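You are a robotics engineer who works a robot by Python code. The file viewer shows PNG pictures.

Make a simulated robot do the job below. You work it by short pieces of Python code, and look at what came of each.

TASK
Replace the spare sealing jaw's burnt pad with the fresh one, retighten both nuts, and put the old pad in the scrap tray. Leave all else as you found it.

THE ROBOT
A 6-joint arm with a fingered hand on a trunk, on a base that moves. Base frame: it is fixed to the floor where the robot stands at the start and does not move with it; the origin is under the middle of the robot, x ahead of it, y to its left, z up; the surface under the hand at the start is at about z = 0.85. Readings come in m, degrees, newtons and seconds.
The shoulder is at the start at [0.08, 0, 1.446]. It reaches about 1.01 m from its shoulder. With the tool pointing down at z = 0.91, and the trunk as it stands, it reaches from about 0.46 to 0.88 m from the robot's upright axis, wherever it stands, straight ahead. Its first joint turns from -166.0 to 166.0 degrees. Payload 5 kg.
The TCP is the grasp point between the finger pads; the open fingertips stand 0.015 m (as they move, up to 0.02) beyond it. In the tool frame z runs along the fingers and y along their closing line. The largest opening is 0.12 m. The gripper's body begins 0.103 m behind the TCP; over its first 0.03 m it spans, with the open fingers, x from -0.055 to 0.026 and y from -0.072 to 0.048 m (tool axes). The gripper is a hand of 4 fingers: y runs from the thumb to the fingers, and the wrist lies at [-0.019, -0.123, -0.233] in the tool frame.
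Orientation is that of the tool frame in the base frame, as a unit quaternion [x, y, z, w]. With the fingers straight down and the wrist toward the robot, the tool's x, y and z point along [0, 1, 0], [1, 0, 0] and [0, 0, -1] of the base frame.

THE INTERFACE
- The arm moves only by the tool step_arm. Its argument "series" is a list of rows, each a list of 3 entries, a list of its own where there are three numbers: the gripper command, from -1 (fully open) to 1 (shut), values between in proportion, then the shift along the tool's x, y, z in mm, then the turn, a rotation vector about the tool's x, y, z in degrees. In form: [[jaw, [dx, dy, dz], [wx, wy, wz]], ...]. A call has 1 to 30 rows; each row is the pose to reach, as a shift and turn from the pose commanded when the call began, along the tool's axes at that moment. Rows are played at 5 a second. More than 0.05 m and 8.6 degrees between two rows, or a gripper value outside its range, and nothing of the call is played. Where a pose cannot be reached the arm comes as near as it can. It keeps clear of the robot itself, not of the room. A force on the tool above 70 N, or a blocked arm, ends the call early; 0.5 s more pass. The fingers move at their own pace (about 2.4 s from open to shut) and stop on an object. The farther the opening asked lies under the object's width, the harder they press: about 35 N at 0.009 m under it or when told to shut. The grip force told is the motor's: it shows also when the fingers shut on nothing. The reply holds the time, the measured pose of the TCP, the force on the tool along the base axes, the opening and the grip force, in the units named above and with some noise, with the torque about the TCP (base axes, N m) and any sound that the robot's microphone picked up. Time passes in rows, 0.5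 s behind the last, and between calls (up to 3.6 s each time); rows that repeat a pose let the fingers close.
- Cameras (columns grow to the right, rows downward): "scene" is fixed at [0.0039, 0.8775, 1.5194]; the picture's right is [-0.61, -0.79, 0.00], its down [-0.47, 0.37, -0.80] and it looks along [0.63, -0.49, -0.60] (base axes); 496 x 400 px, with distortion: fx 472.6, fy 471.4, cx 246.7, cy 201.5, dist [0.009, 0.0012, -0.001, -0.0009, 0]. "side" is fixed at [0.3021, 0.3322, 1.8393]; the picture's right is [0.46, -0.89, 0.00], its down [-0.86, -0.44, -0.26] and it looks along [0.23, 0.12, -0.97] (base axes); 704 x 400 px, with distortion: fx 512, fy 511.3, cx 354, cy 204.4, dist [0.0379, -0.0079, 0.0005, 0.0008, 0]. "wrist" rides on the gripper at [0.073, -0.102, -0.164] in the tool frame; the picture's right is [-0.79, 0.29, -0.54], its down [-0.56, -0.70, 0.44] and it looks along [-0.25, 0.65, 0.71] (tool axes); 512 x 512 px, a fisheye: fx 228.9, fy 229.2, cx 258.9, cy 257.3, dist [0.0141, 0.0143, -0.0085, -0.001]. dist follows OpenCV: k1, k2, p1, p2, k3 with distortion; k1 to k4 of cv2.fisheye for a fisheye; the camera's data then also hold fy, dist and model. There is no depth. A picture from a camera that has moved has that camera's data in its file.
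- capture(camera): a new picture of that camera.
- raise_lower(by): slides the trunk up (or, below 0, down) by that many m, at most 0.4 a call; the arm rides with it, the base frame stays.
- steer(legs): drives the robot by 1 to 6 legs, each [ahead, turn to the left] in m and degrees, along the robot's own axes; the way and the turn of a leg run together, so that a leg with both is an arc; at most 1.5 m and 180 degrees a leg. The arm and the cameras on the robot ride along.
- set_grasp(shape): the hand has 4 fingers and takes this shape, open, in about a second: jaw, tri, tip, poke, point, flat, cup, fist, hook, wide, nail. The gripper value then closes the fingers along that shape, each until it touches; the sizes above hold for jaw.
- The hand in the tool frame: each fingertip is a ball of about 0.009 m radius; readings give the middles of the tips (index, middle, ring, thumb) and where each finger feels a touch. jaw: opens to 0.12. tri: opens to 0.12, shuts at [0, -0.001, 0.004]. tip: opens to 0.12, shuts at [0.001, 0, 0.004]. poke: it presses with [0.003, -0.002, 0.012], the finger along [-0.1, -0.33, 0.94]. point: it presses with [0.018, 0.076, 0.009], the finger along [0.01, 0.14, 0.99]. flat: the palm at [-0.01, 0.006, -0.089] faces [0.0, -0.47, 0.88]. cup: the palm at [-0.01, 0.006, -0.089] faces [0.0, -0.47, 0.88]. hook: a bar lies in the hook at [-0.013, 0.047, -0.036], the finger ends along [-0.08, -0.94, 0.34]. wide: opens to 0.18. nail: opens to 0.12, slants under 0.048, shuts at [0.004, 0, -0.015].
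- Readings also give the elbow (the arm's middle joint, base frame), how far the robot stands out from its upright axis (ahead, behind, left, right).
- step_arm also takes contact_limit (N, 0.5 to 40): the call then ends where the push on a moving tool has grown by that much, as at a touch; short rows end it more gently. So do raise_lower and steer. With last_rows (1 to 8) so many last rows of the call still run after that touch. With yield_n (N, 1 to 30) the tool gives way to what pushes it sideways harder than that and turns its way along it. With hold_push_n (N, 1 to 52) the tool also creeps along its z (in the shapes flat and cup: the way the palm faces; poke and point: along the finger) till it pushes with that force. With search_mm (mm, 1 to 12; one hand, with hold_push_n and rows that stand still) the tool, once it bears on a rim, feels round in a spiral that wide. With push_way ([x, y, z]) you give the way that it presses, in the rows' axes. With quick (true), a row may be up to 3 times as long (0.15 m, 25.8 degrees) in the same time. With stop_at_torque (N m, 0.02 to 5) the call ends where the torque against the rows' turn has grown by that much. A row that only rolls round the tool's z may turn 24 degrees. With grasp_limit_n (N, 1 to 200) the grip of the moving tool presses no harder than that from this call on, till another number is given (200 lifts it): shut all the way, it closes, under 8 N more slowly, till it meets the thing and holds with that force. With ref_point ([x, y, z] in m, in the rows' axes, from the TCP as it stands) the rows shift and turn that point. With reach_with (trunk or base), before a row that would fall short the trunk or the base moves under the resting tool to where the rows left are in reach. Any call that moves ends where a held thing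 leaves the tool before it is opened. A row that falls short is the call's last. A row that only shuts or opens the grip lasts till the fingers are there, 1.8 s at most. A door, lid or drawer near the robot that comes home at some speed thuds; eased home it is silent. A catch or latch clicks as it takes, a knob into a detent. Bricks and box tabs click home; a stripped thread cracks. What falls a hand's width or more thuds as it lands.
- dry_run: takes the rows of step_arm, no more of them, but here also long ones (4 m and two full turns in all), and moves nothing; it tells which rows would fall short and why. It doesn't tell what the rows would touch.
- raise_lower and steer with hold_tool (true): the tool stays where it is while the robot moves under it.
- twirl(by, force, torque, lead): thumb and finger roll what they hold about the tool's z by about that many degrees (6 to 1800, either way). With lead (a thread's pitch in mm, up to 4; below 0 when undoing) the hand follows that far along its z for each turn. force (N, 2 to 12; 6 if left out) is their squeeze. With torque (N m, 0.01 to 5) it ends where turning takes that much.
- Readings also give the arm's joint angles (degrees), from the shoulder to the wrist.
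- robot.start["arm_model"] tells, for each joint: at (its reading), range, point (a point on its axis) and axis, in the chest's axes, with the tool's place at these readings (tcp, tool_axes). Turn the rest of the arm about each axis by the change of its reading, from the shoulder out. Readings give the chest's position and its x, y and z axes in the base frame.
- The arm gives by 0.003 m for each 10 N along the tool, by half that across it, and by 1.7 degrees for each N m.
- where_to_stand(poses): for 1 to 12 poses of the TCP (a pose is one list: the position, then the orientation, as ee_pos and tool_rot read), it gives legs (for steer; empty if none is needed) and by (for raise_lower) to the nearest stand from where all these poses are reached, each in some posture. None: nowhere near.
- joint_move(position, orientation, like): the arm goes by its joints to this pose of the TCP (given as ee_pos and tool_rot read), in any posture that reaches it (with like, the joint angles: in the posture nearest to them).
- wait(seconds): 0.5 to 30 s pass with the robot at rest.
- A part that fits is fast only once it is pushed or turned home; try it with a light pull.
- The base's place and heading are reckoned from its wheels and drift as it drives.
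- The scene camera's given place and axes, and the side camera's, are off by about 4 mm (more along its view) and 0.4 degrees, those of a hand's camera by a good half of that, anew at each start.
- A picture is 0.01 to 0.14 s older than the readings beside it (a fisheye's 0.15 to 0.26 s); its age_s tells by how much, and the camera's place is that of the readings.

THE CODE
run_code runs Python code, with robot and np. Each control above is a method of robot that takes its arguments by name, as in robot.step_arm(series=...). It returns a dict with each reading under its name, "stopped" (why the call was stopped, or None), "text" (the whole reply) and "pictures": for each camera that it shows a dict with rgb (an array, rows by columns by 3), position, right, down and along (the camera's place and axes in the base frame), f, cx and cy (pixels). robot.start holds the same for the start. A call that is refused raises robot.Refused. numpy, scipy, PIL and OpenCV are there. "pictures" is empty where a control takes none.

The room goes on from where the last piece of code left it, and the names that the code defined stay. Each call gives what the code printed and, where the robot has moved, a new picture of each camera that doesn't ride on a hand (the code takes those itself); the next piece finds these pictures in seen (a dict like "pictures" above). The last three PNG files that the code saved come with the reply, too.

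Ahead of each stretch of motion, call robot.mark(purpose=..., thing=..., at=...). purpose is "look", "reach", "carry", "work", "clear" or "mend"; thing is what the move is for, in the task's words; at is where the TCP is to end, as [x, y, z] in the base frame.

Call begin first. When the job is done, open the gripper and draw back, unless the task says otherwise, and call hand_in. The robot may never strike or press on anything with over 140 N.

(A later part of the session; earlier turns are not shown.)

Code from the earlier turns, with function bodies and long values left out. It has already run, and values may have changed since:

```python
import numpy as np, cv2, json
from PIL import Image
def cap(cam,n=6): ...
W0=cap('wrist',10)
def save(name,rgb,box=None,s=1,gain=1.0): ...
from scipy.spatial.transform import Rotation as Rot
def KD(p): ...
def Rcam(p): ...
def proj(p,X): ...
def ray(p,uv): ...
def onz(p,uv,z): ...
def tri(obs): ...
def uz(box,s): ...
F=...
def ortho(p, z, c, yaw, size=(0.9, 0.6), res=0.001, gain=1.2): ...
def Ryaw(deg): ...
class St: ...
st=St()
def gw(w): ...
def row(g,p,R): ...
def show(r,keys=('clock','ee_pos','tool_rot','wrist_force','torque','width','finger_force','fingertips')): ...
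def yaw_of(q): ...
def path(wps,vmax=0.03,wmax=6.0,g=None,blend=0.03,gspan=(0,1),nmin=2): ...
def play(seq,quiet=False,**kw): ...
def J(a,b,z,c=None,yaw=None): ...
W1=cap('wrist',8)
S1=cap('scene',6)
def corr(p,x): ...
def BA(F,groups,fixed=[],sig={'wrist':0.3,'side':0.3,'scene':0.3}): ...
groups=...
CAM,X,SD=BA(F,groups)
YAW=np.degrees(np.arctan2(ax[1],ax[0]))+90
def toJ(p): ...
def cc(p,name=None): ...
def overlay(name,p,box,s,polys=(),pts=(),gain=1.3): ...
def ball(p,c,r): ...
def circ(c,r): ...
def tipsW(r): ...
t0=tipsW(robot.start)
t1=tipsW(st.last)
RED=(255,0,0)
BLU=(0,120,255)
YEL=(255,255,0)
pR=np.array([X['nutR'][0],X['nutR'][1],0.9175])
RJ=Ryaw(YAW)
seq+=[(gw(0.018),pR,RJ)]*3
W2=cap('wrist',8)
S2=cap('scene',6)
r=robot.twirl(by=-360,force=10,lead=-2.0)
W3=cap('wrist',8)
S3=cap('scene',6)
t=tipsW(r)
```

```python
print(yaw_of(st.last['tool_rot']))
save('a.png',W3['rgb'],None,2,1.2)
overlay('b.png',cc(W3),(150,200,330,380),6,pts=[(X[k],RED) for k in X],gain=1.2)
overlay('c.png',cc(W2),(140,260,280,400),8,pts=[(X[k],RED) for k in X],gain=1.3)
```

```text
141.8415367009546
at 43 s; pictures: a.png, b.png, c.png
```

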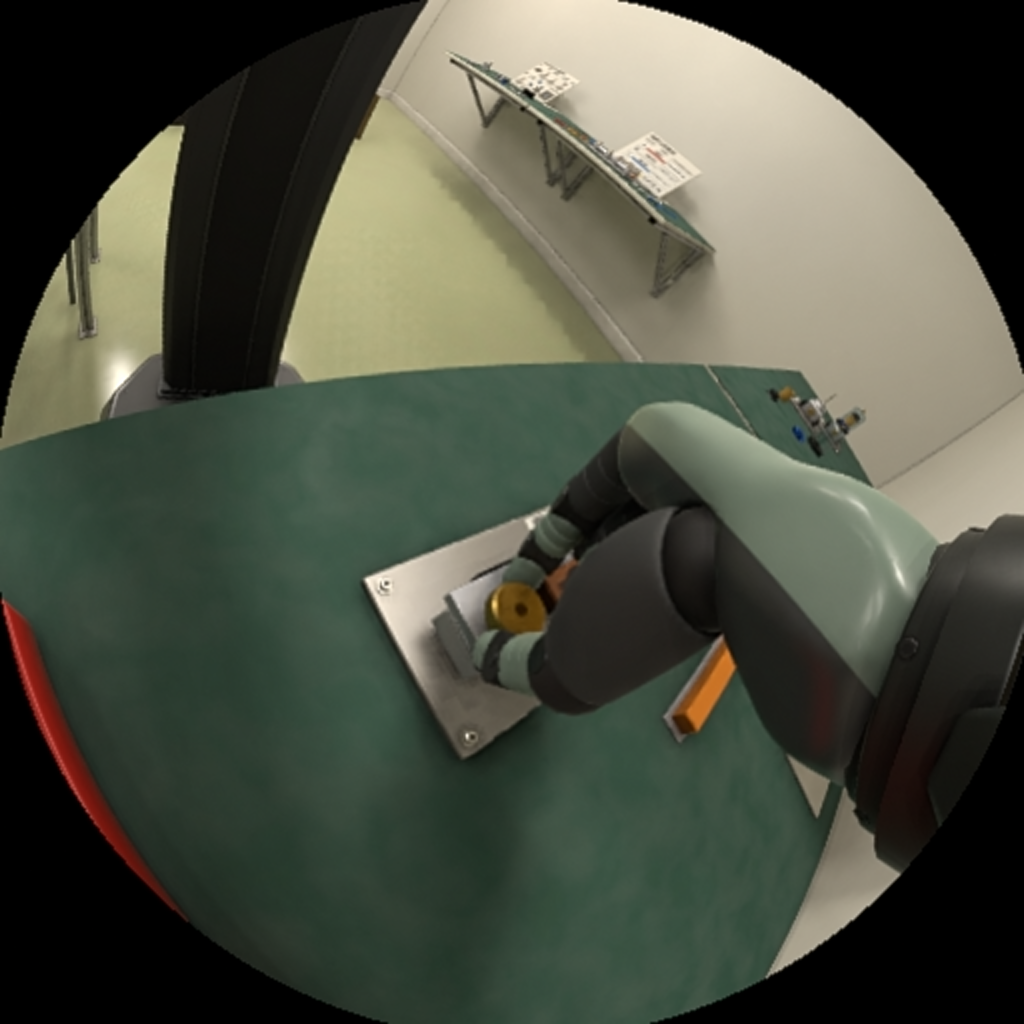

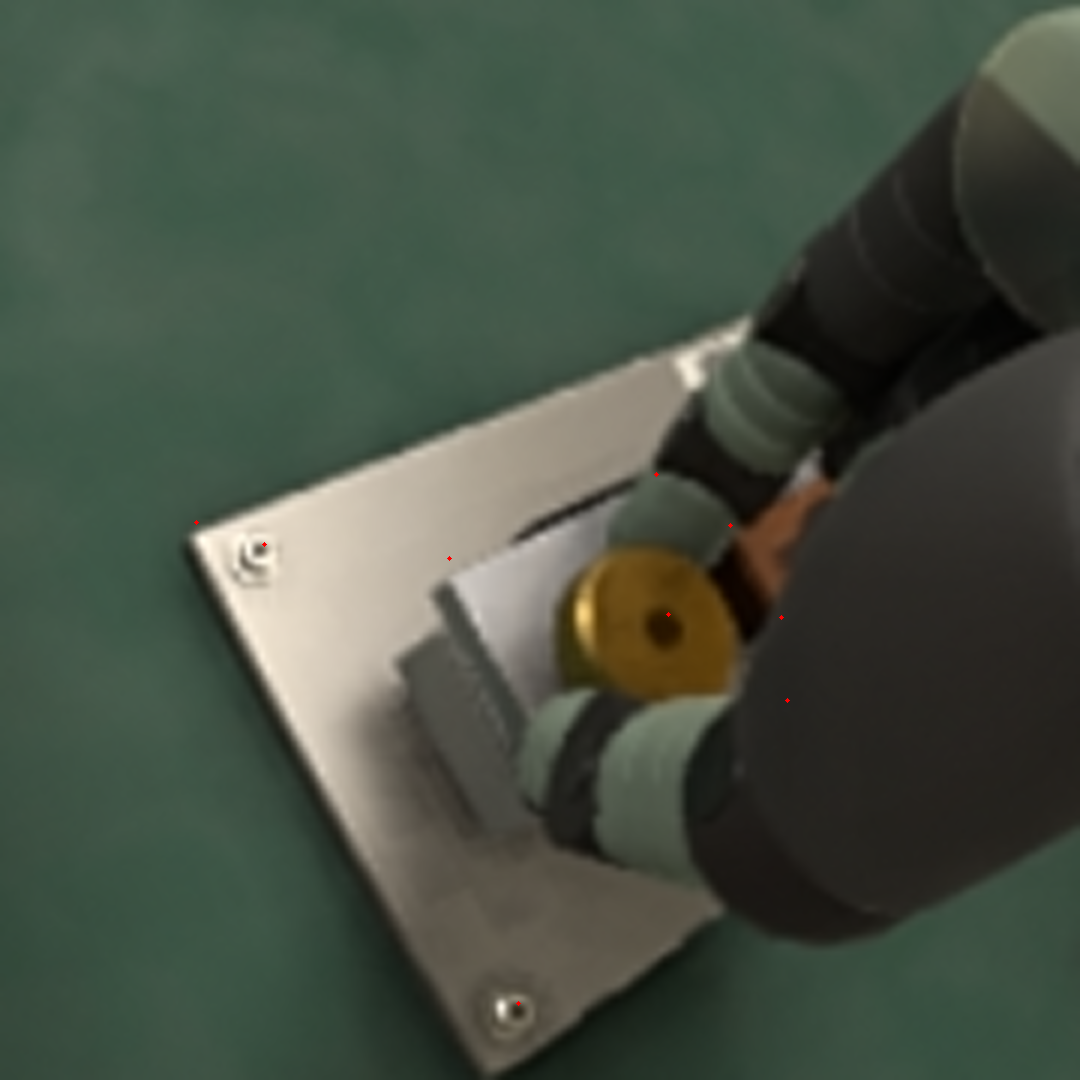

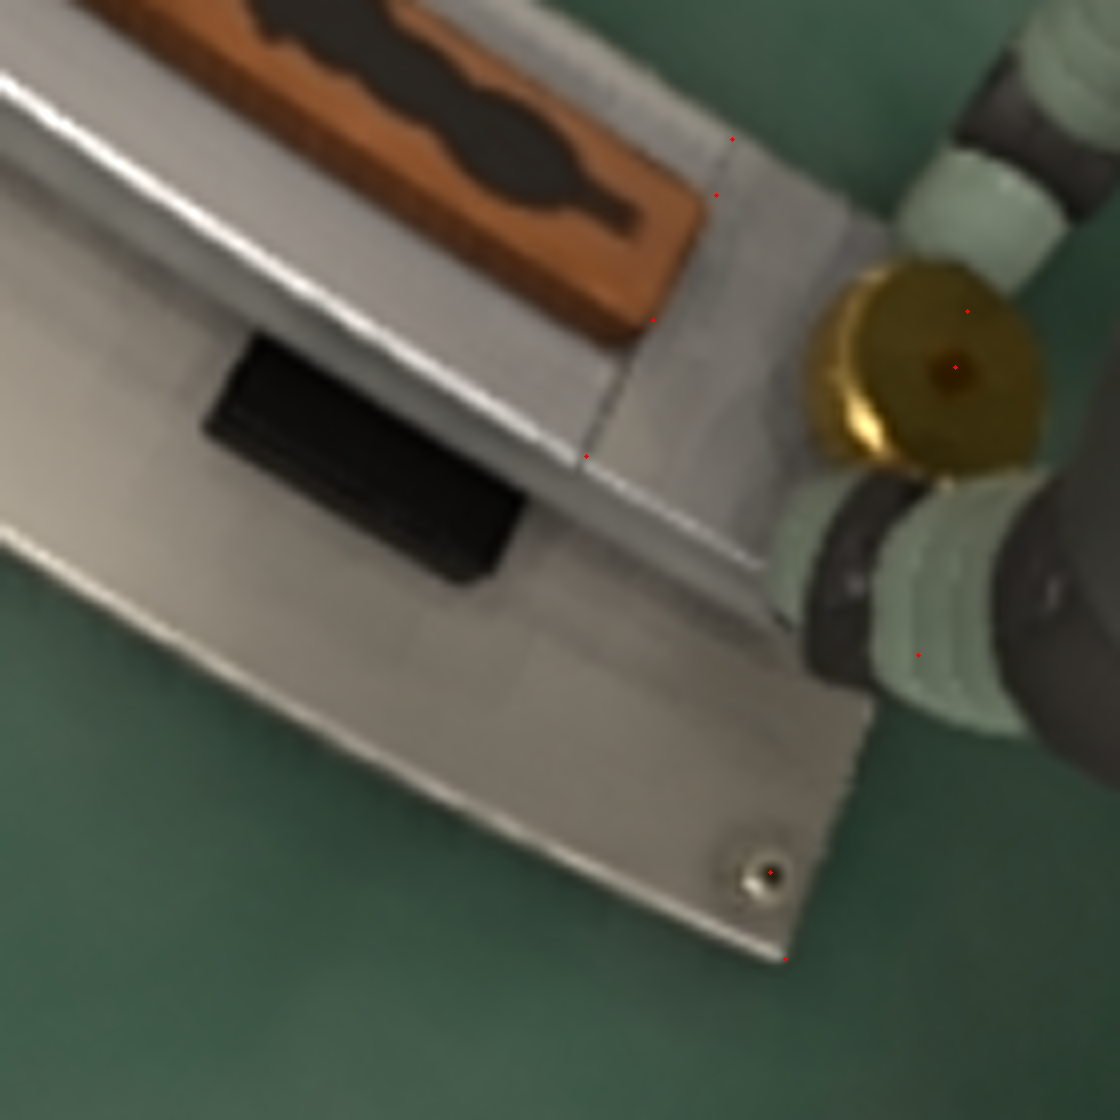

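```python
w3=uz((150,200),6); w2=uz((140,260),8)
F['scrNR']+= [(W3,w3(259,550)),(W2,w2(772,875))]; F['scrFR'].append((W3,w3(516,1010))); F['plNR']+=[(W3,w3(191,536)),(W2,w2(786,958))]
F['nutR']+=[(W2,w2(953,370)),(W3,w3(662,629))]
F['seamNR'].append((W2,w2(580,464))); F['seamFR'].append((W2,w2(732,140)))
wz=uz((245,225),14); w1z=uz((205,255),9); s1z=uz((305,135),14)
FIX=[(W0,t0[0],wz(326,383),0.5),(W0,t0[1],wz(540,535),0.5),(W1,t1[0],w1z(548,215),0.5),(S1,t1[0],s1z(245,255),0.4)]
F['nutR'].append((S1,s1z(408,470)))
CAM,X,SD=BA(F,groups,FIX)
C0=(X['nutL']+X['nutR'])/2; ax=X['nutR']-X['nutL']; YAW=np.degrees(np.arctan2(ax[1],ax[0]))+90; print(C0,YAW)
for k in X: print(k,np.round(X[k],4),np.round(toJ(X[k])*1000,1),np.round(SD[k]*1000,1),[tuple(np.round(proj(cc(p),X[k])[0]-uv,1).tolist()) for p,uv in F[k]] if k in('nutR','scrNR','scrFR') else '')
save('a.png',cap('side',6)['rgb'],(340,170,600,290),5,1.2)
save('b.png',S3['rgb'],(230,140,370,285),7,1.4)
```

```text
rms 0.8128155225397412
wrist [-1.5 -0.4  0.6] [-0.16  0.03 -0.05] sd [0.6 0.6 0.8]
side [ 1.3  2.7 -1.3] [-0.18  0.01 -0.15] sd [3.  3.4 2.6]
scene [-1.3 -1.3 -2. ] [ 0.25 -0.01  0.16] sd [2.7 2.9 3.5]
[0.58071779 0.2730425  0.91624035] 16.643166583849208
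nutL [0.542  0.4026 0.9163] [-135.2   -0.   916.3] [0.8 0.8 0.7] 
nutR [0.6194 0.1435 0.9162] [135.2  -0.  916.2] [0.3 0.3 0.7] [(-0.0, -0.2), (-0.0, 0.3), (-0.1, -0.2), (0.1, 0.2), (0.1, -0.1), (0.1, -0.2), (0.2, 0.5)]
scrFL [0.5784 0.4411 0.8589] [-161.7   45.9  858.9] [0.9 0.9 0.8] 
scrNL [0.4898 0.4144 0.8588] [-161.5  -46.6  858.8] [1.  0.9 0.8] 
scrNR [0.5829 0.1054 0.8588] [161.2 -46.  858.8] [0.4 0.4 0.8] [(0.1, 0.0), (0.1, -0.4), (0.3, 0.1), (-0.2, 0.2), (0.2, 0.2), (-0.1, -0.1)]
scrFR [0.6706 0.1326 0.8589] [160.3  45.9 858.9] [0.4 0.4 0.8] [(-0.0, -0.2), (0.1, 0.4), (-0.7, 0.0), (-0.0, 0.0)]
frFL [0.5595 0.4257 0.8967] [-152.3   23.4  896.7] [0.8 0.8 0.8] 
frNL [0.5139 0.4116 0.8967] [-151.9  -24.4  896.7] [0.8 0.9 0.8] 
frNR [0.6009 0.1205 0.8968] [151.9 -24.4 896.8] [0.6 0.7 0.8] 
newFL [0.6557 0.5012 0.8664] [-197.1  137.2  866.4] [1.  1.1 0.9] 
newNL [0.6386 0.4952 0.8664] [-196.3  119.1  866.4] [1.  1.1 0.9] 
newFR [0.7265 0.3032 0.8665] [ 12.9 148.3 866.5] [0.9 0.7 0.9] 
newNR [0.7085 0.2975 0.8664] [ 13.2 129.4 866.4] [0.7 0.6 0.9] 
nbNL [0.6326 0.4976 0.8496] [-200.3  114.   849.6] [1.  1.1 1. ] 
nbNR [0.707  0.292  0.8495] [ 18.  126.4 849.5] [0.8 0.6 1. ] 
oldFL [0.5594 0.3753 0.905 ] [-104.1    8.8  905. ] [0.7 0.7 0.8] 
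oldNL [0.5425 0.3707 0.905 ] [-104.5   -8.7  905. ] [0.7 0.8 0.8] 
oldFR [0.6198 0.1752 0.905 ] [104.9   9.4 905. ] [0.5 0.4 0.8] 
oldNR [0.6022 0.1705 0.9051] [104.4  -8.8 905.1] [0.6 0.5 0.8] 
seamNL [0.5275 0.3675 0.8968] [-105.7  -24.   896.8] [0.7 0.7 0.8] 
seamFL [0.5731 0.3814 0.8968] [-106.    23.7  896.8] [0.7 0.7 0.8] 
seamNR [0.5886 0.1647 0.8968] [106.1 -23.5 896.8] [0.5 0.4 0.8] 
seamFR [0.6329 0.1781 0.8968] [105.9  22.8 896.8] [0.5 0.3 0.8] 
plNL [0.4795 0.4194 0.8538] [-169.2  -55.   853.8] [0.9 0.9 0.8] 
plNR [0.5771 0.0948 0.8538] [169.8 -54.5 853.8] [0.4 0.4 0.8] 
plFL [0.5845 0.4511 0.8539] [-169.5   54.6  853.9] [0.9 1.  0.8]
at 43 s; pictures: a.png, b.png
```

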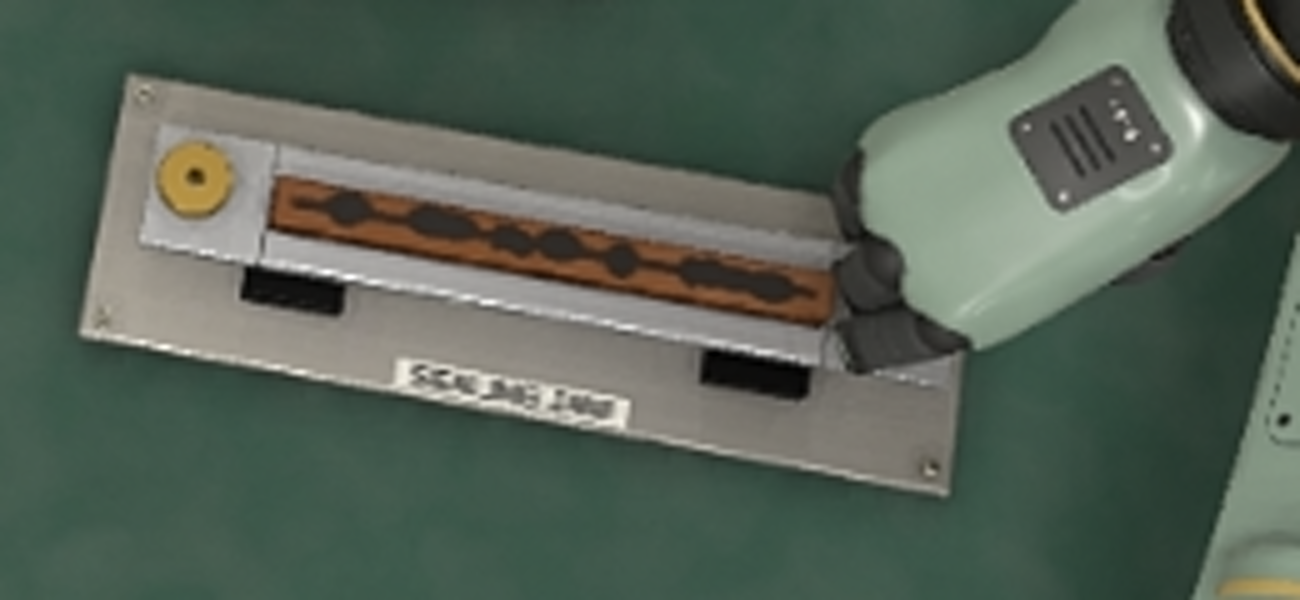

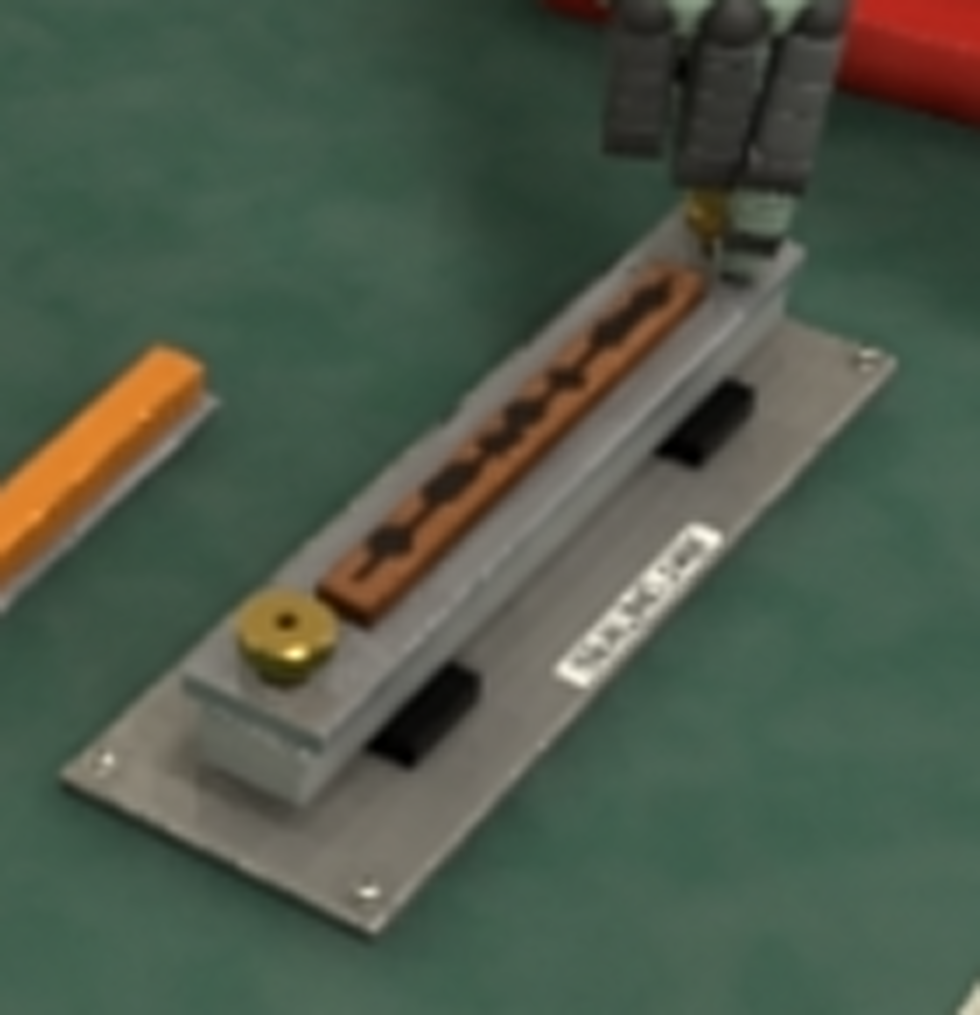

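```python
robot.mark(purpose='work',thing='right nut (swing back for the next stroke)',at=[0.6194,0.1435,0.926])
go=gw(0.044)
rows=[[go,[0,0,0],[0,0,0]],[go,[0,0,-3],[0,0,0]],[go,[0,0,-10],[0,0,0]]]
th=0
for dth in [8,14,20,20,20,20,20,20,18,12,7]:
    th+=dth; rows.append([go,[0,0,-10],[0,0,th]])
print(th)
r=robot.step_arm(series=rows); print(r['text']); st.last=r; st.g=go
print(yaw_of(r['tool_rot']))
W4=cap('wrist',8); W4['name']='wrist'; t=tipsW(r)
overlay('a.png',cc(W4),(170,240,320,390),7,[(ball(W4,x,0.009),RED) for x in t[[0,3]]]+[(circ(X['nutR'],0.014),BLU)],pts=[(X['nutR']+[0,0,k*0.001],YEL) for k in range(6)]+[(X[k],RED) for k in X],gain=1.3)
```

```text
179
clock: 45.7
ee_pos: [0.6212, 0.1429, 0.9151]
tool_rot: [-0.436, 0.9, -0.003, -0.009]
wrist_force: [0.0, 0.3, 1.2]
torque: [-0.04, 0.02, -0.01]
width: 0.0457
finger_force: 0.1
shape: tip
fingertips: [[-0.0002, 0.0318, 0.0045], [-0.0117, -0.0038, -0.0554], [-0.033, -0.0082, -0.0648], [0.0002, -0.0321, 0.0028]]
joint angles: [-7.4, 46.1, 0.0, 43.2, 27.7, -115.2, -128.0]
elbow: [0.3991, 0.0437, 1.1915]
out of reach, approached as far as the arm can: row 2 (row 2: joint 5 at its end (1 is at the shoulder); short by 0.004 m and 0.0 degrees)
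joints allow a turn about the tool's z of: [230.0, -40.0]
trunk travel left (down, up): [-0.725, 0.115]
robot x, y, heading: [-0.0002, 0.0015, 0.2]
stands out: [0.791, 0.296, 0.338, 0.338]
chest position: [0.0005, -0.0, 1.4462]
chest axes: [[1.0, 0.0, -0.0001], [0.0, 1.0, -0.0001], [0.0001, 0.0001, 1.0]]
141.69390124255546
at 46 s; pictures: scene, side, a.png
```

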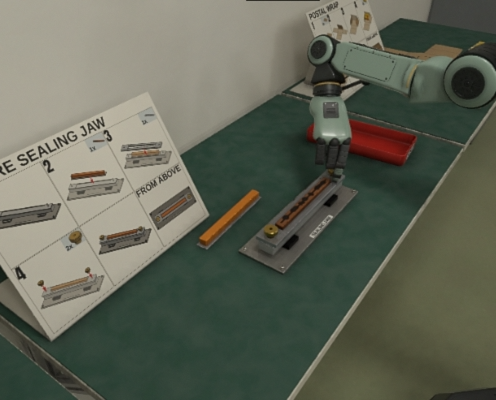

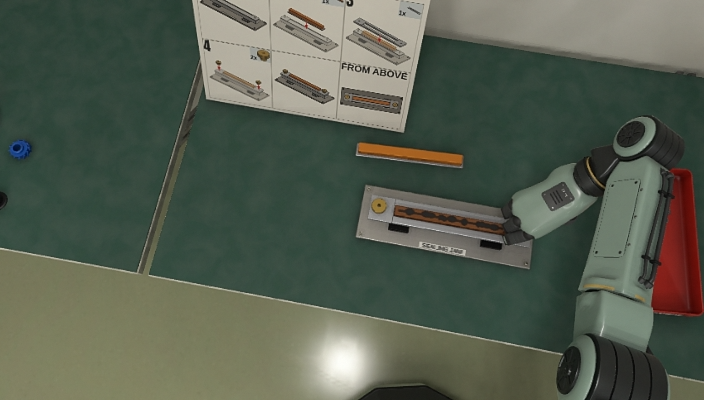

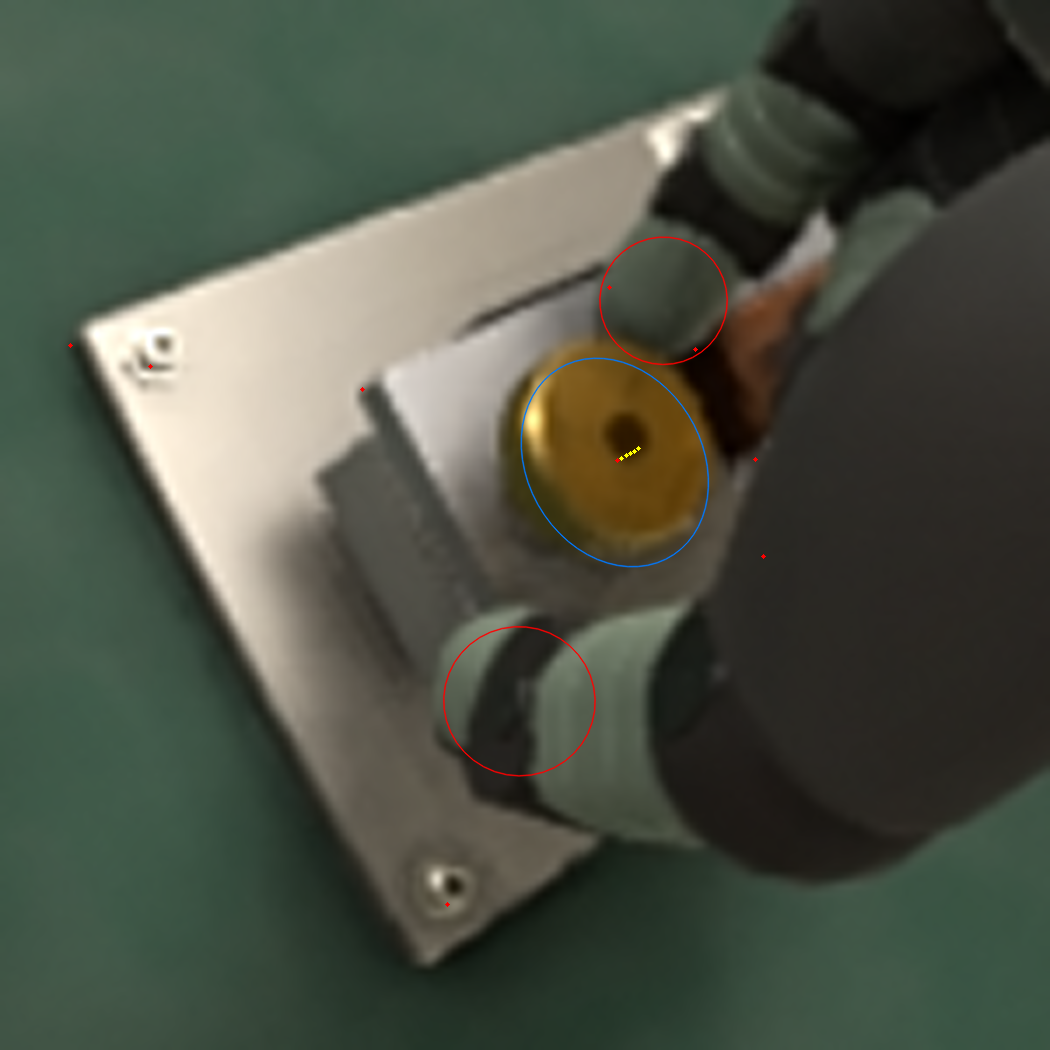

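```python
r=robot.raise_lower(by=0.012); print(r['text'])
rows=[]; th=0
for dth in [8,14,20,20,20,20,20,20,18,12,7]:
    th+=dth; rows.append([go,[0,0,0],[0,0,th]])
print(robot.dry_run(series=rows)['text'])
if r['ee_pos'][2]>0.924:
    r=robot.step_arm(series=rows); print(r['text']); st.last=r
    print(yaw_of(r['tool_rot']))
```

```text
clock: 46.6
ee_pos: [0.6215, 0.1418, 0.9272]
tool_rot: [-0.436, 0.9, -0.003, -0.01]
wrist_force: [-0.1, 0.4, -0.1]
torque: [-0.01, -0.02, 0.0]
width: 0.0457
finger_force: 0.0
shape: tip
fingertips: [[-0.0002, 0.0318, 0.0045], [-0.0117, -0.0038, -0.0554], [-0.033, -0.0082, -0.0648], [0.0002, -0.0321, 0.0028]]
joint angles: [-7.4, 46.0, 0.0, 43.7, 27.8, -115.5, -127.7]
elbow: [0.3958, 0.0395, 1.2003]
trunk travel left (down, up): [-0.737, 0.103]
robot x, y, heading: [-0.0002, 0.0015, 0.2]
stands out: [0.791, 0.296, 0.338, 0.338]
chest position: [0.0003, 0.0002, 1.4552]
chest axes: [[1.0, 0.0, -0.0004], [0.0, 1.0, 0.0], [0.0004, 0.0, 1.0]]
every row is in reach
fingertips at the last pose, as now bent (base frame): [[0.647, 0.123, 0.923], [0.612, 0.136, 0.985], [0.596, 0.122, 0.995], [0.596, 0.162, 0.926]]
clock: 49.5
ee_pos: [0.622, 0.1434, 0.9291]
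tool_rot: [0.895, 0.446, -0.008, 0.003]
wrist_force: [-0.3, -0.1, -0.6]
torque: [-0.02, -0.02, 0.01]
width: 0.0457
finger_force: 0.1
shape: tip
fingertips: [[-0.0002, 0.0318, 0.0045], [-0.0117, -0.0038, -0.0554], [-0.033, -0.0082, -0.0648], [0.0002, -0.0321, 0.0028]]
joint angles: [-25.1, 15.9, 0.0, 95.3, -32.5, -92.3, 55.0]
elbow: [0.2135, 0.0649, 1.073]
joints allow a turn about the tool's z of: [50.0, -220.0]
trunk travel left (down, up): [-0.737, 0.103]
robot x, y, heading: [-0.0002, 0.0015, 0.2]
stands out: [0.679, 0.296, 0.338, 0.338]
chest position: [0.0, 0.0006, 1.4553]
chest axes: [[1.0, 0.0, -0.0002], [0.0, 1.0, -0.0004], [0.0002, 0.0004, 1.0]]
-37.024502841514945
at 50 s; pictures: scene, side
```

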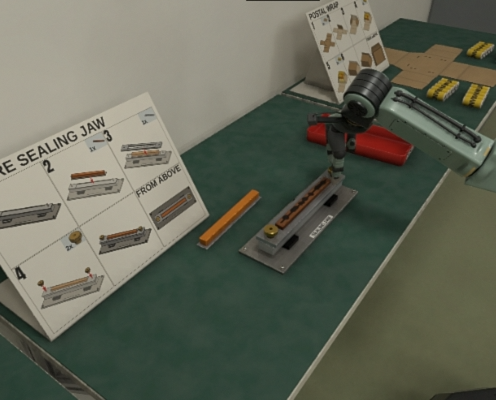

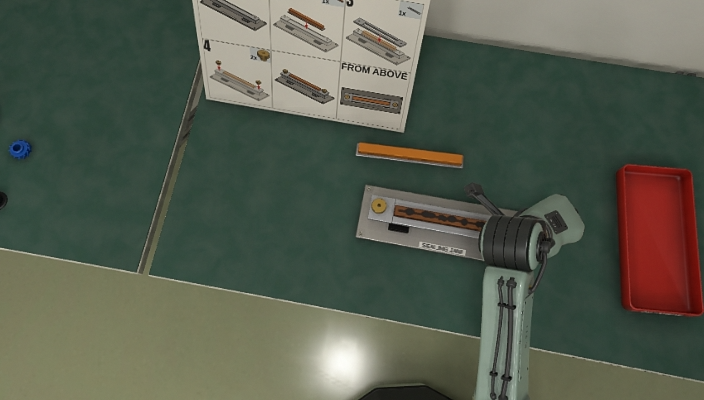

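```python
W5=cap('wrist',8); W5['name']='wrist'; t=tipsW(st.last)
overlay('a.png',cc(W5),(170,240,320,390),7,[(ball(W5,x,0.009),RED) for x in t[[0,3]]]+[(circ(X['nutR'],0.014),BLU)],pts=[(X['nutR']+[0,0,k*0.001],YEL) for k in range(6)]+[(X[k],RED) for k in X],gain=1.3)
st.p=np.array(st.last['ee_pos']); st.R=Rot.from_quat(st.last['tool_rot']).as_matrix()
pR=np.array([X['nutR'][0],X['nutR'][1],0.9165])
robot.mark(purpose='work',thing='right nut (undo)',at=list(pR))
seq=path([(pR,Ryaw(-37))],vmax=0.006,g=gw(0.038))
r=play(seq)
W6=cap('wrist',8); W6['name']='wrist'; t=tipsW(r)
overlay('b.png',cc(W6),(170,240,320,390),7,[(ball(W6,x,0.009),RED) for x in t[[0,3]]]+[(circ(X['nutR'],0.014),BLU)],pts=[(X['nutR']+[0,0,k*0.001],YEL) for k in range(6)]+[(X[k],RED) for k in X],gain=1.3)
```

```text
clock: 50.6
ee_pos: [0.6199, 0.1427, 0.9163]
tool_rot: [0.895, 0.446, -0.001, -0.001]
wrist_force: [-0.4, 0.5, -0.5]
torque: [0.03, 0.0, -0.02]
width: 0.0396
finger_force: 5.3
shape: tip
fingertips: [[-0.0005, 0.0267, 0.0034], [-0.0113, -0.0034, -0.057], [-0.033, -0.0082, -0.0648], [0.0001, -0.0272, 0.0031]]
joint angles: [-25.0, 14.9, 0.0, 94.7, -32.0, -90.3, 56.2]
elbow: [0.2072, 0.0585, 1.0719]
joints allow a turn about the tool's z of: [50.0, -220.0]
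trunk travel left (down, up): [-0.737, 0.103]
robot x, y, heading: [-0.0002, 0.0015, 0.2]
stands out: [0.675, 0.296, 0.338, 0.338]
chest position: [-0.0001, 0.0002, 1.4553]
chest axes: [[1.0, 0.0, -0.0001], [0.0, 1.0, -0.0001], [0.0001, 0.0001, 1.0]]
cmd [0.6194 0.1435 0.9165] meas-cmd mm [ 0.5 -0.8 -0.2] yaw -37.02
at 51 s; pictures: scene, side, a.png, b.png
```

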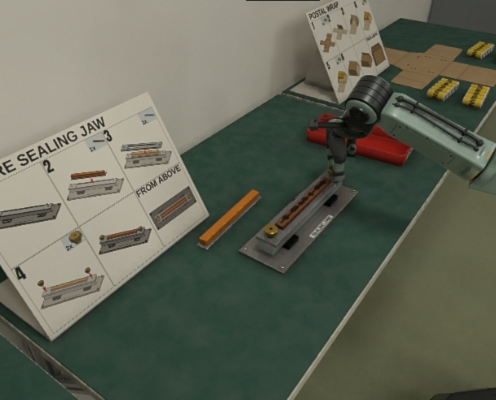

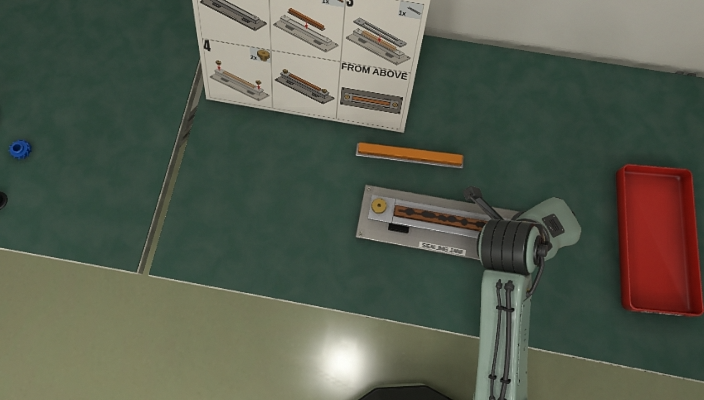

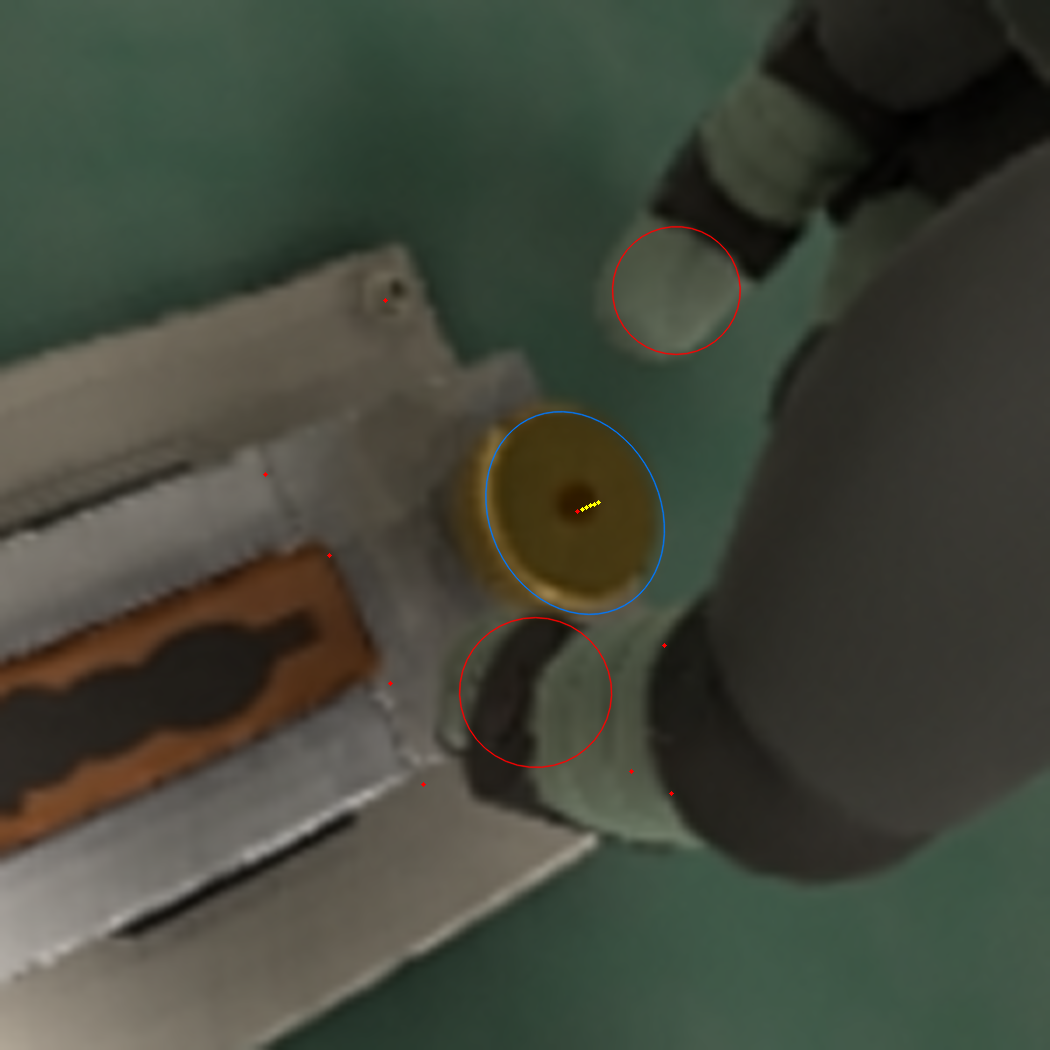

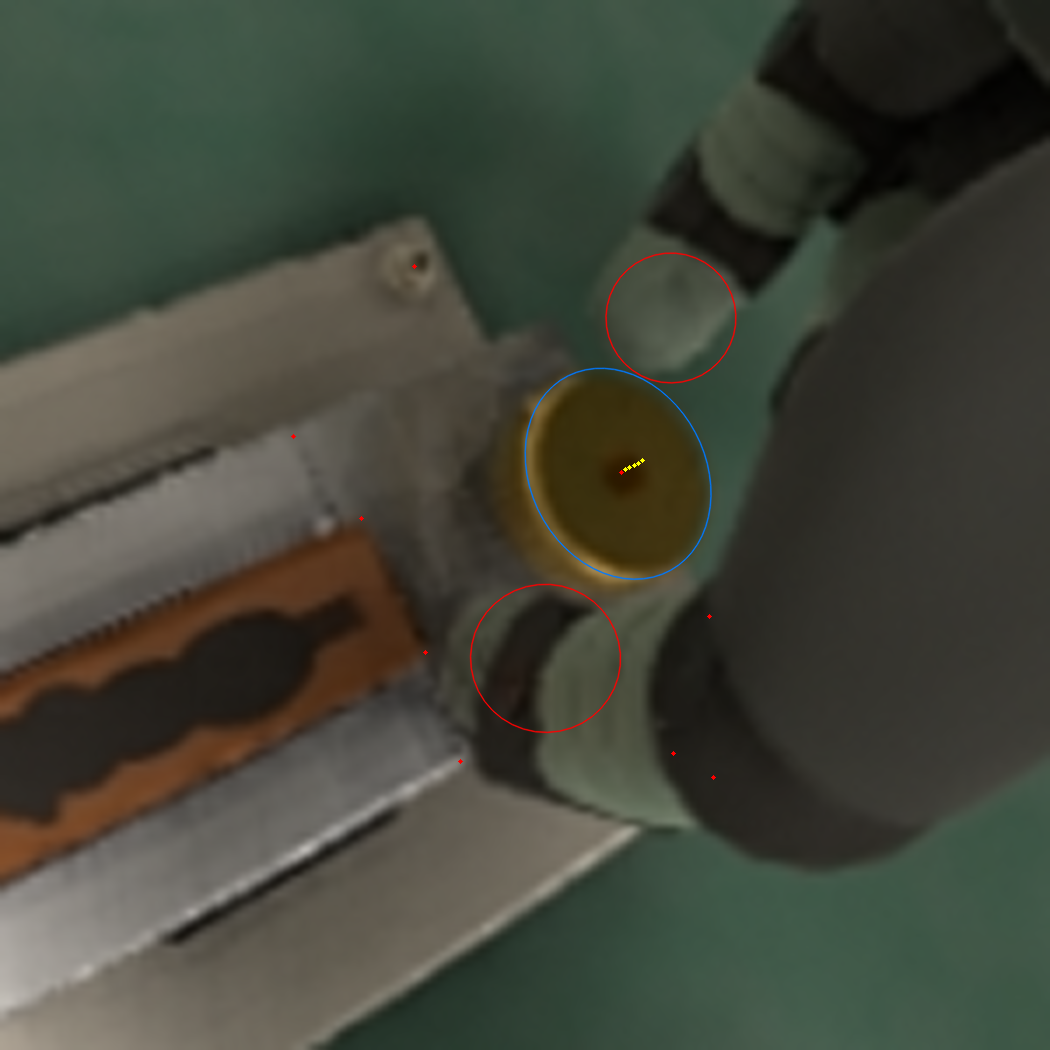

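```python
def brief(r):
    print('t',r['clock'],'pos',r['ee_pos'],'yaw %.1f'%yaw_of(r['tool_rot']),'F',r['wrist_force'],r.get('mean force',''),'T',r['torque'],'w',r['width'],'ff',r['finger_force'],'stop',r['stopped'], [l for l in r['text'].split('\n') if not any(l.startswith(k) for k in ('clock','ee_pos','tool_rot','wrist_force','mean force','torque','width','finger_force','shape','fingertips','joint','elbow','trunk','robot x','stands','chest'))])
def yaws(y0,y1,wmax):
    n=int(np.ceil(abs(y1-y0)/wmax))+2
    v=np.minimum(1,np.minimum(np.arange(n)+1,n-np.arange(n))/2.5); c=np.cumsum(v)/v.sum()
    return y0+(y1-y0)*c
gs=gw(0.012)
seq=[(gs,pR,Ryaw(-37))]*3+[(gs,pR,Ryaw(y)) for y in yaws(-37,78,12)]+[(gs,pR,Ryaw(78))]
r=play(seq,grasp_limit_n=20)
W7=cap('wrist',8); W7['name']='wrist'; t=tipsW(r)
overlay('b.png',cc(W7),(170,240,320,390),7,[(ball(W7,x,0.009),RED) for x in t[[0,3]]]+[(circ(X['nutR'],0.014),BLU)],pts=[(X['nutR']+[0,0,k*0.001],YEL) for k in range(6)]+[(X[k],RED) for k in X],gain=1.3)
```

```text
clock: 54.8
ee_pos: [0.6197, 0.143, 0.9165]
tool_rot: [0.102, 0.995, 0.001, -0.002]
wrist_force: [1.9, 2.2, 2.0]
torque: [0.13, -0.02, -0.03]
width: 0.0253
finger_force: 19.9
shape: tip
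fingertips: [[0.0032, 0.0203, 0.0043], [-0.0102, -0.0033, -0.0696], [-0.0335, -0.0052, -0.0781], [0.0017, -0.0205, 0.0029]]
touch: [[0.0023, 0.0145, 0.0052], -, -, [0.001, -0.0129, 0.0037]]
joint angles: [-1.9, 23.2, 0.0, 82.1, 36.0, -94.3, -69.8]
elbow: [0.2744, 0.0053, 1.0995]
joints allow a turn about the tool's z of: [170.0, -110.0]
trunk travel left (down, up): [-0.737, 0.103]
robot x, y, heading: [-0.0002, 0.0015, 0.2]
stands out: [0.683, 0.296, 0.338, 0.338]
chest position: [0.0, 0.0003, 1.4553]
chest axes: [[1.0, 0.0001, -0.0002], [-0.0001, 1.0, -0.0001], [0.0002, 0.0001, 1.0]]
cmd [0.6194 0.1435 0.9165] meas-cmd mm [ 0.3 -0.5  0. ] yaw 78.29
at 55 s; pictures: scene, side, b.png
```

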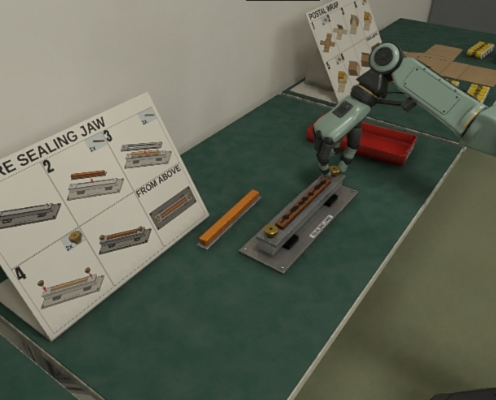

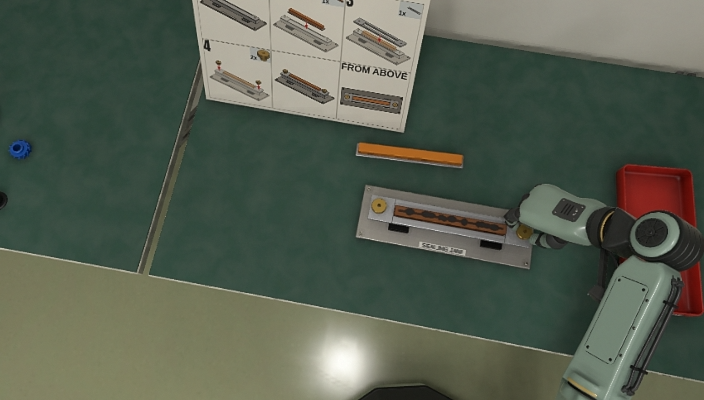

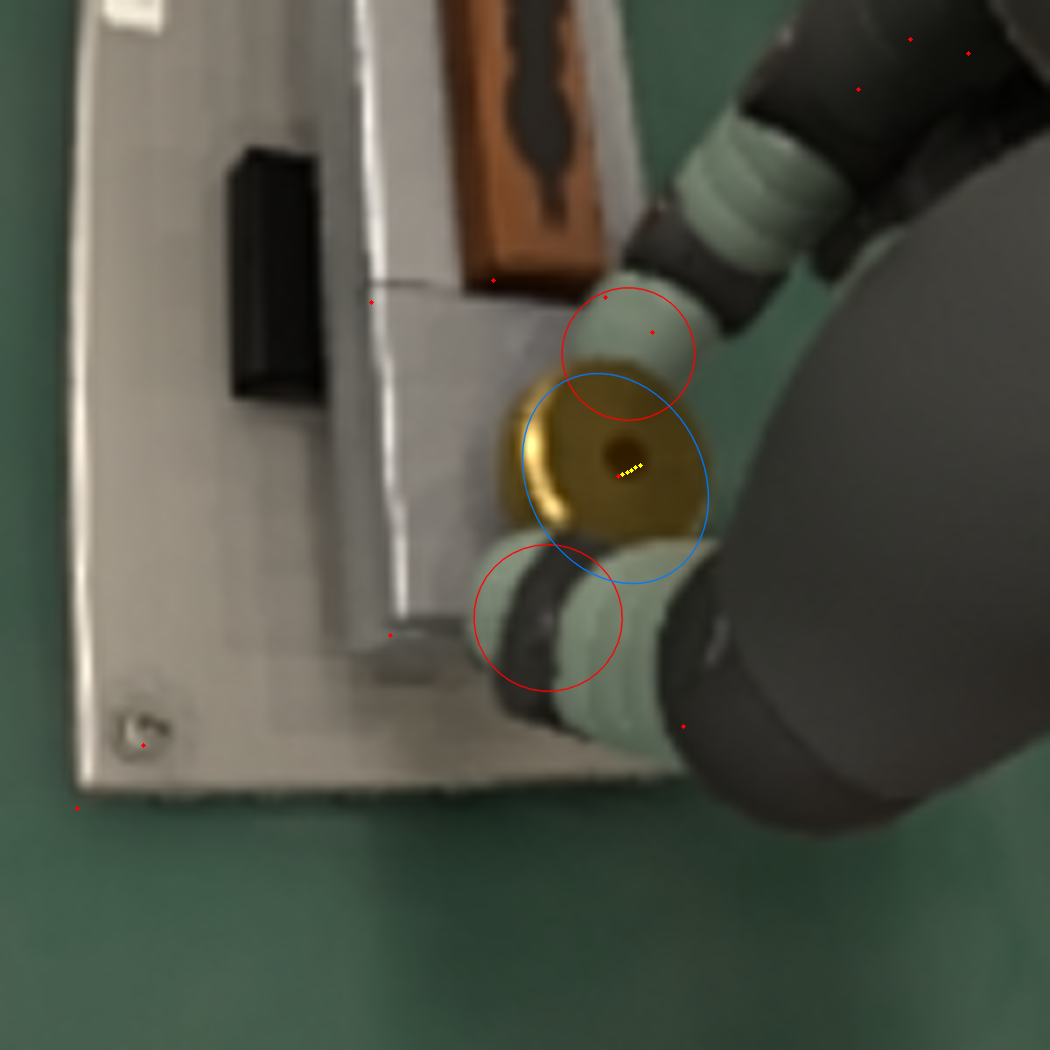

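```python
def relcam(p,r):
    R=Rot.from_quat(r['tool_rot']).as_matrix()
    return R.T@(p['position']-np.array(r['ee_pos'])), Rcam(p)@R
L=[x[1] for x in st.log]
ref=None
for nm,p,r in [('W0',W0,robot.start),('W1',W1,L[0]),('W2',W2,L[1]),('W6',W6,L[2]),('W7',W7,L[3])]:
    a,b=relcam(p,r)
    if ref is None: ref=b
    print(nm,np.round(a*1000,1),np.round(np.degrees(Rot.from_matrix(b@ref.T).as_rotvec()),2),p['age_s'])
# is the hand fixed in the wrist picture?
def g8(p): return cv2.cvtColor(np.asarray(p['rgb'],np.float32),cv2.COLOR_RGB2GRAY)
for nm,p in [('W1',W1),('W2',W2),('W3',W3),('W6',W6),('W7',W7)]:
    a=g8(W0)[290:350,430:480]; b=g8(p)[290:350,430:480]
    print(nm,cv2.phaseCorrelate(a,b,cv2.createHanningWindow(a.shape[::-1],cv2.CV_32F)))
for i in range(3):
    p=robot.capture(camera='wrist')['pictures']['wrist']; print(p['position'],p['along'],p['age_s'])
```

```text
W0 [  72.2 -101.  -164.8] [0. 0. 0.] 0.175
W1 [  72.7 -101.3 -163.8] [ 0.01 -0.08 -0.04] 0.186
W2 [  74.2 -101.3 -163. ] [ 0.11 -0.    0.03] 0.182
W6 [  73.5 -101.4 -163.4] [-0.02 -0.02  0.13] 0.178
W7 [  73.6  -99.8 -164. ] [-0.04 -0.03  0.01] 0.179
W1 ((0.30421554050973754, 0.10317359334964493), 0.6819785925547281)
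W2 ((0.20027174683384885, 0.2820402286030479), 0.6280665152867635)
W3 ((1.1955259605042698, -0.8435899672773708), 0.48710849634806314)
W6 ((-0.057432692105528815, 0.025093017902495518), 0.8728081064224243)
W7 ((0.8992020420430649, 0.19700965221394995), 0.44327516237894693)
[0.528  0.0598 1.0806] [ 0.3772  0.5909 -0.7132] 0.179
[0.528  0.0598 1.0806] [ 0.3772  0.5909 -0.7132] 0.179
[0.528  0.0598 1.0806] [ 0.3772  0.5909 -0.7132] 0.179
at 55 s; pictures: none, as the robot has not moved
```

```python
def hole(p,guess,rad=5):
    g=np.asarray(p['rgb'],np.float32)[...,:2].sum(2)
    gb=cv2.GaussianBlur(g,(0,0),1.5); u0,v0=np.round(guess).astype(int)
    sub=gb[v0-rad:v0+rad+1,u0-rad:u0+rad+1]; dv,du=np.unravel_index(sub.argmin(),sub.shape); c=np.array([u0-rad+du,v0-rad+dv],float)
    yy,xx=np.mgrid[:512,:512]
    for i in range(4):
        rr=np.hypot(xx-c[0],yy-c[1]); bg=np.median(g[(rr>5)&(rr<7.5)]); m=rr<5
        wt=np.clip(bg-g,0,None)*m; wt=np.where(wt>0.25*wt.max(),wt,0)
        c=np.array([(wt*xx).sum(),(wt*yy).sum()])/wt.sum()
    return c
def shift(pa,pb,box):
    a=g8(pa)[box[1]:box[3],box[0]:box[2]]; b=g8(pb)[box[1]:box[3],box[0]:box[2]]
    M=np.eye(2,3,dtype=np.float32)
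    cv2.findTransformECC(a,b,M,cv2.MOTION_TRANSLATION,(3,100,1e-6),None,3); return M[:,2].copy()
def undo_stroke(xy,z,y0,y1,pull=0.002,grip=12,wo=0.039,lift=0.0):
    p0=st.p.copy(); R0=st.R; yc=yaw_of(Rot.from_matrix(R0).as_quat())
    pg=np.array([xy[0],xy[1],z])
    seq=[(gw(wo),p0,R0)]
    ys=yaws(yc,y0,20)
    for k,y in enumerate(ys):
        f=(k+1)/len(ys); seq.append((gw(wo),p0+(pg-p0)*f+[0,0,lift*np.sin(np.pi*f)],Ryaw(y)))
    seq.append((gs,pg,Ryaw(y0)))
    ys=yaws(y0,y1,15)
    for y in ys: seq.append((gs,pg+[0,0,pull*((y-y0)/(y1-y0))**2],Ryaw(y)))
    seq+=[seq[-1]]*2
    r=play(seq,quiet=True,grasp_limit_n=grip); brief(r); return r
h7=hole(W7,(259,304.5)); print(h7)
r=undo_stroke(pR,0.9168,-42,78)
W8=cap('wrist',6); W8['name']='wrist'
h8=hole(W8,h7); print(h8-h7, shift(W7,W8,(200,250,245,300)), shift(W7,W8,(175,320,235,365)))
print('per mm z',proj(cc(W7),X['nutR']+[0,0,.001])-proj(cc(W7),X['nutR']), 'seam',proj(cc(W7),X['seamNR']+[0,0,.001])-proj(cc(W7),X['seamNR']))
save('a.png',np.hstack([W7['rgb'][240:390,170:320],W8['rgb'][240:390,170:320]]),None,4.5,1.3)
```

```text
[259.1860568  304.91573034]
t 61.4 pos [0.6229, 0.1251, 0.915] yaw 8.7 F [6.9, -13.7, -1.8]  T [-0.18, -0.08, -0.19] w 0.0174 ff 11.9 stop stopped in row 16: the held thing left the tool; the commanded pose is now the measured one ['touch: [[0.006, 0.0154, 0.0144], -, -, [0.0071, -0.0063, -0.0012]]', 'stopped in row 16: the held thing left the tool; the commanded pose is now the measured one']
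Traceback (most recent call last):
  File "code19", line 31, in <module>
    h8=hole(W8,h7); print(h8-h7, shift(W7,W8,(200,250,245,300)), shift(W7,W8,(175,320,235,365)))
                                 ~~~~~^^^^^^^^^^^^^^^^^^^^^^^^^
  File "code19", line 15, in shift
    cv2.findTransformECC(a,b,M,cv2.MOTION_TRANSLATION,(3,100,1e-6),None,3); return M[:,2].copy()
    ~~~~~~~~~~~~~~~~~~~~^^^^^^^^^^^^^^^^^^^^^^^^^^^^^^^^^^^^^^^^^^^^^^^^^^
cv2.error: OpenCV(4.12.0) /io/opencv/modules/video/src/ecc.cpp:589: error: (-7:Iterations do not converge) The algorithm stopped before its convergence. The correlation is going to be minimized. Images may be uncorrelated or non-overlapped in function 'findTransformECC'
at 61 s; pictures: scene, side
```

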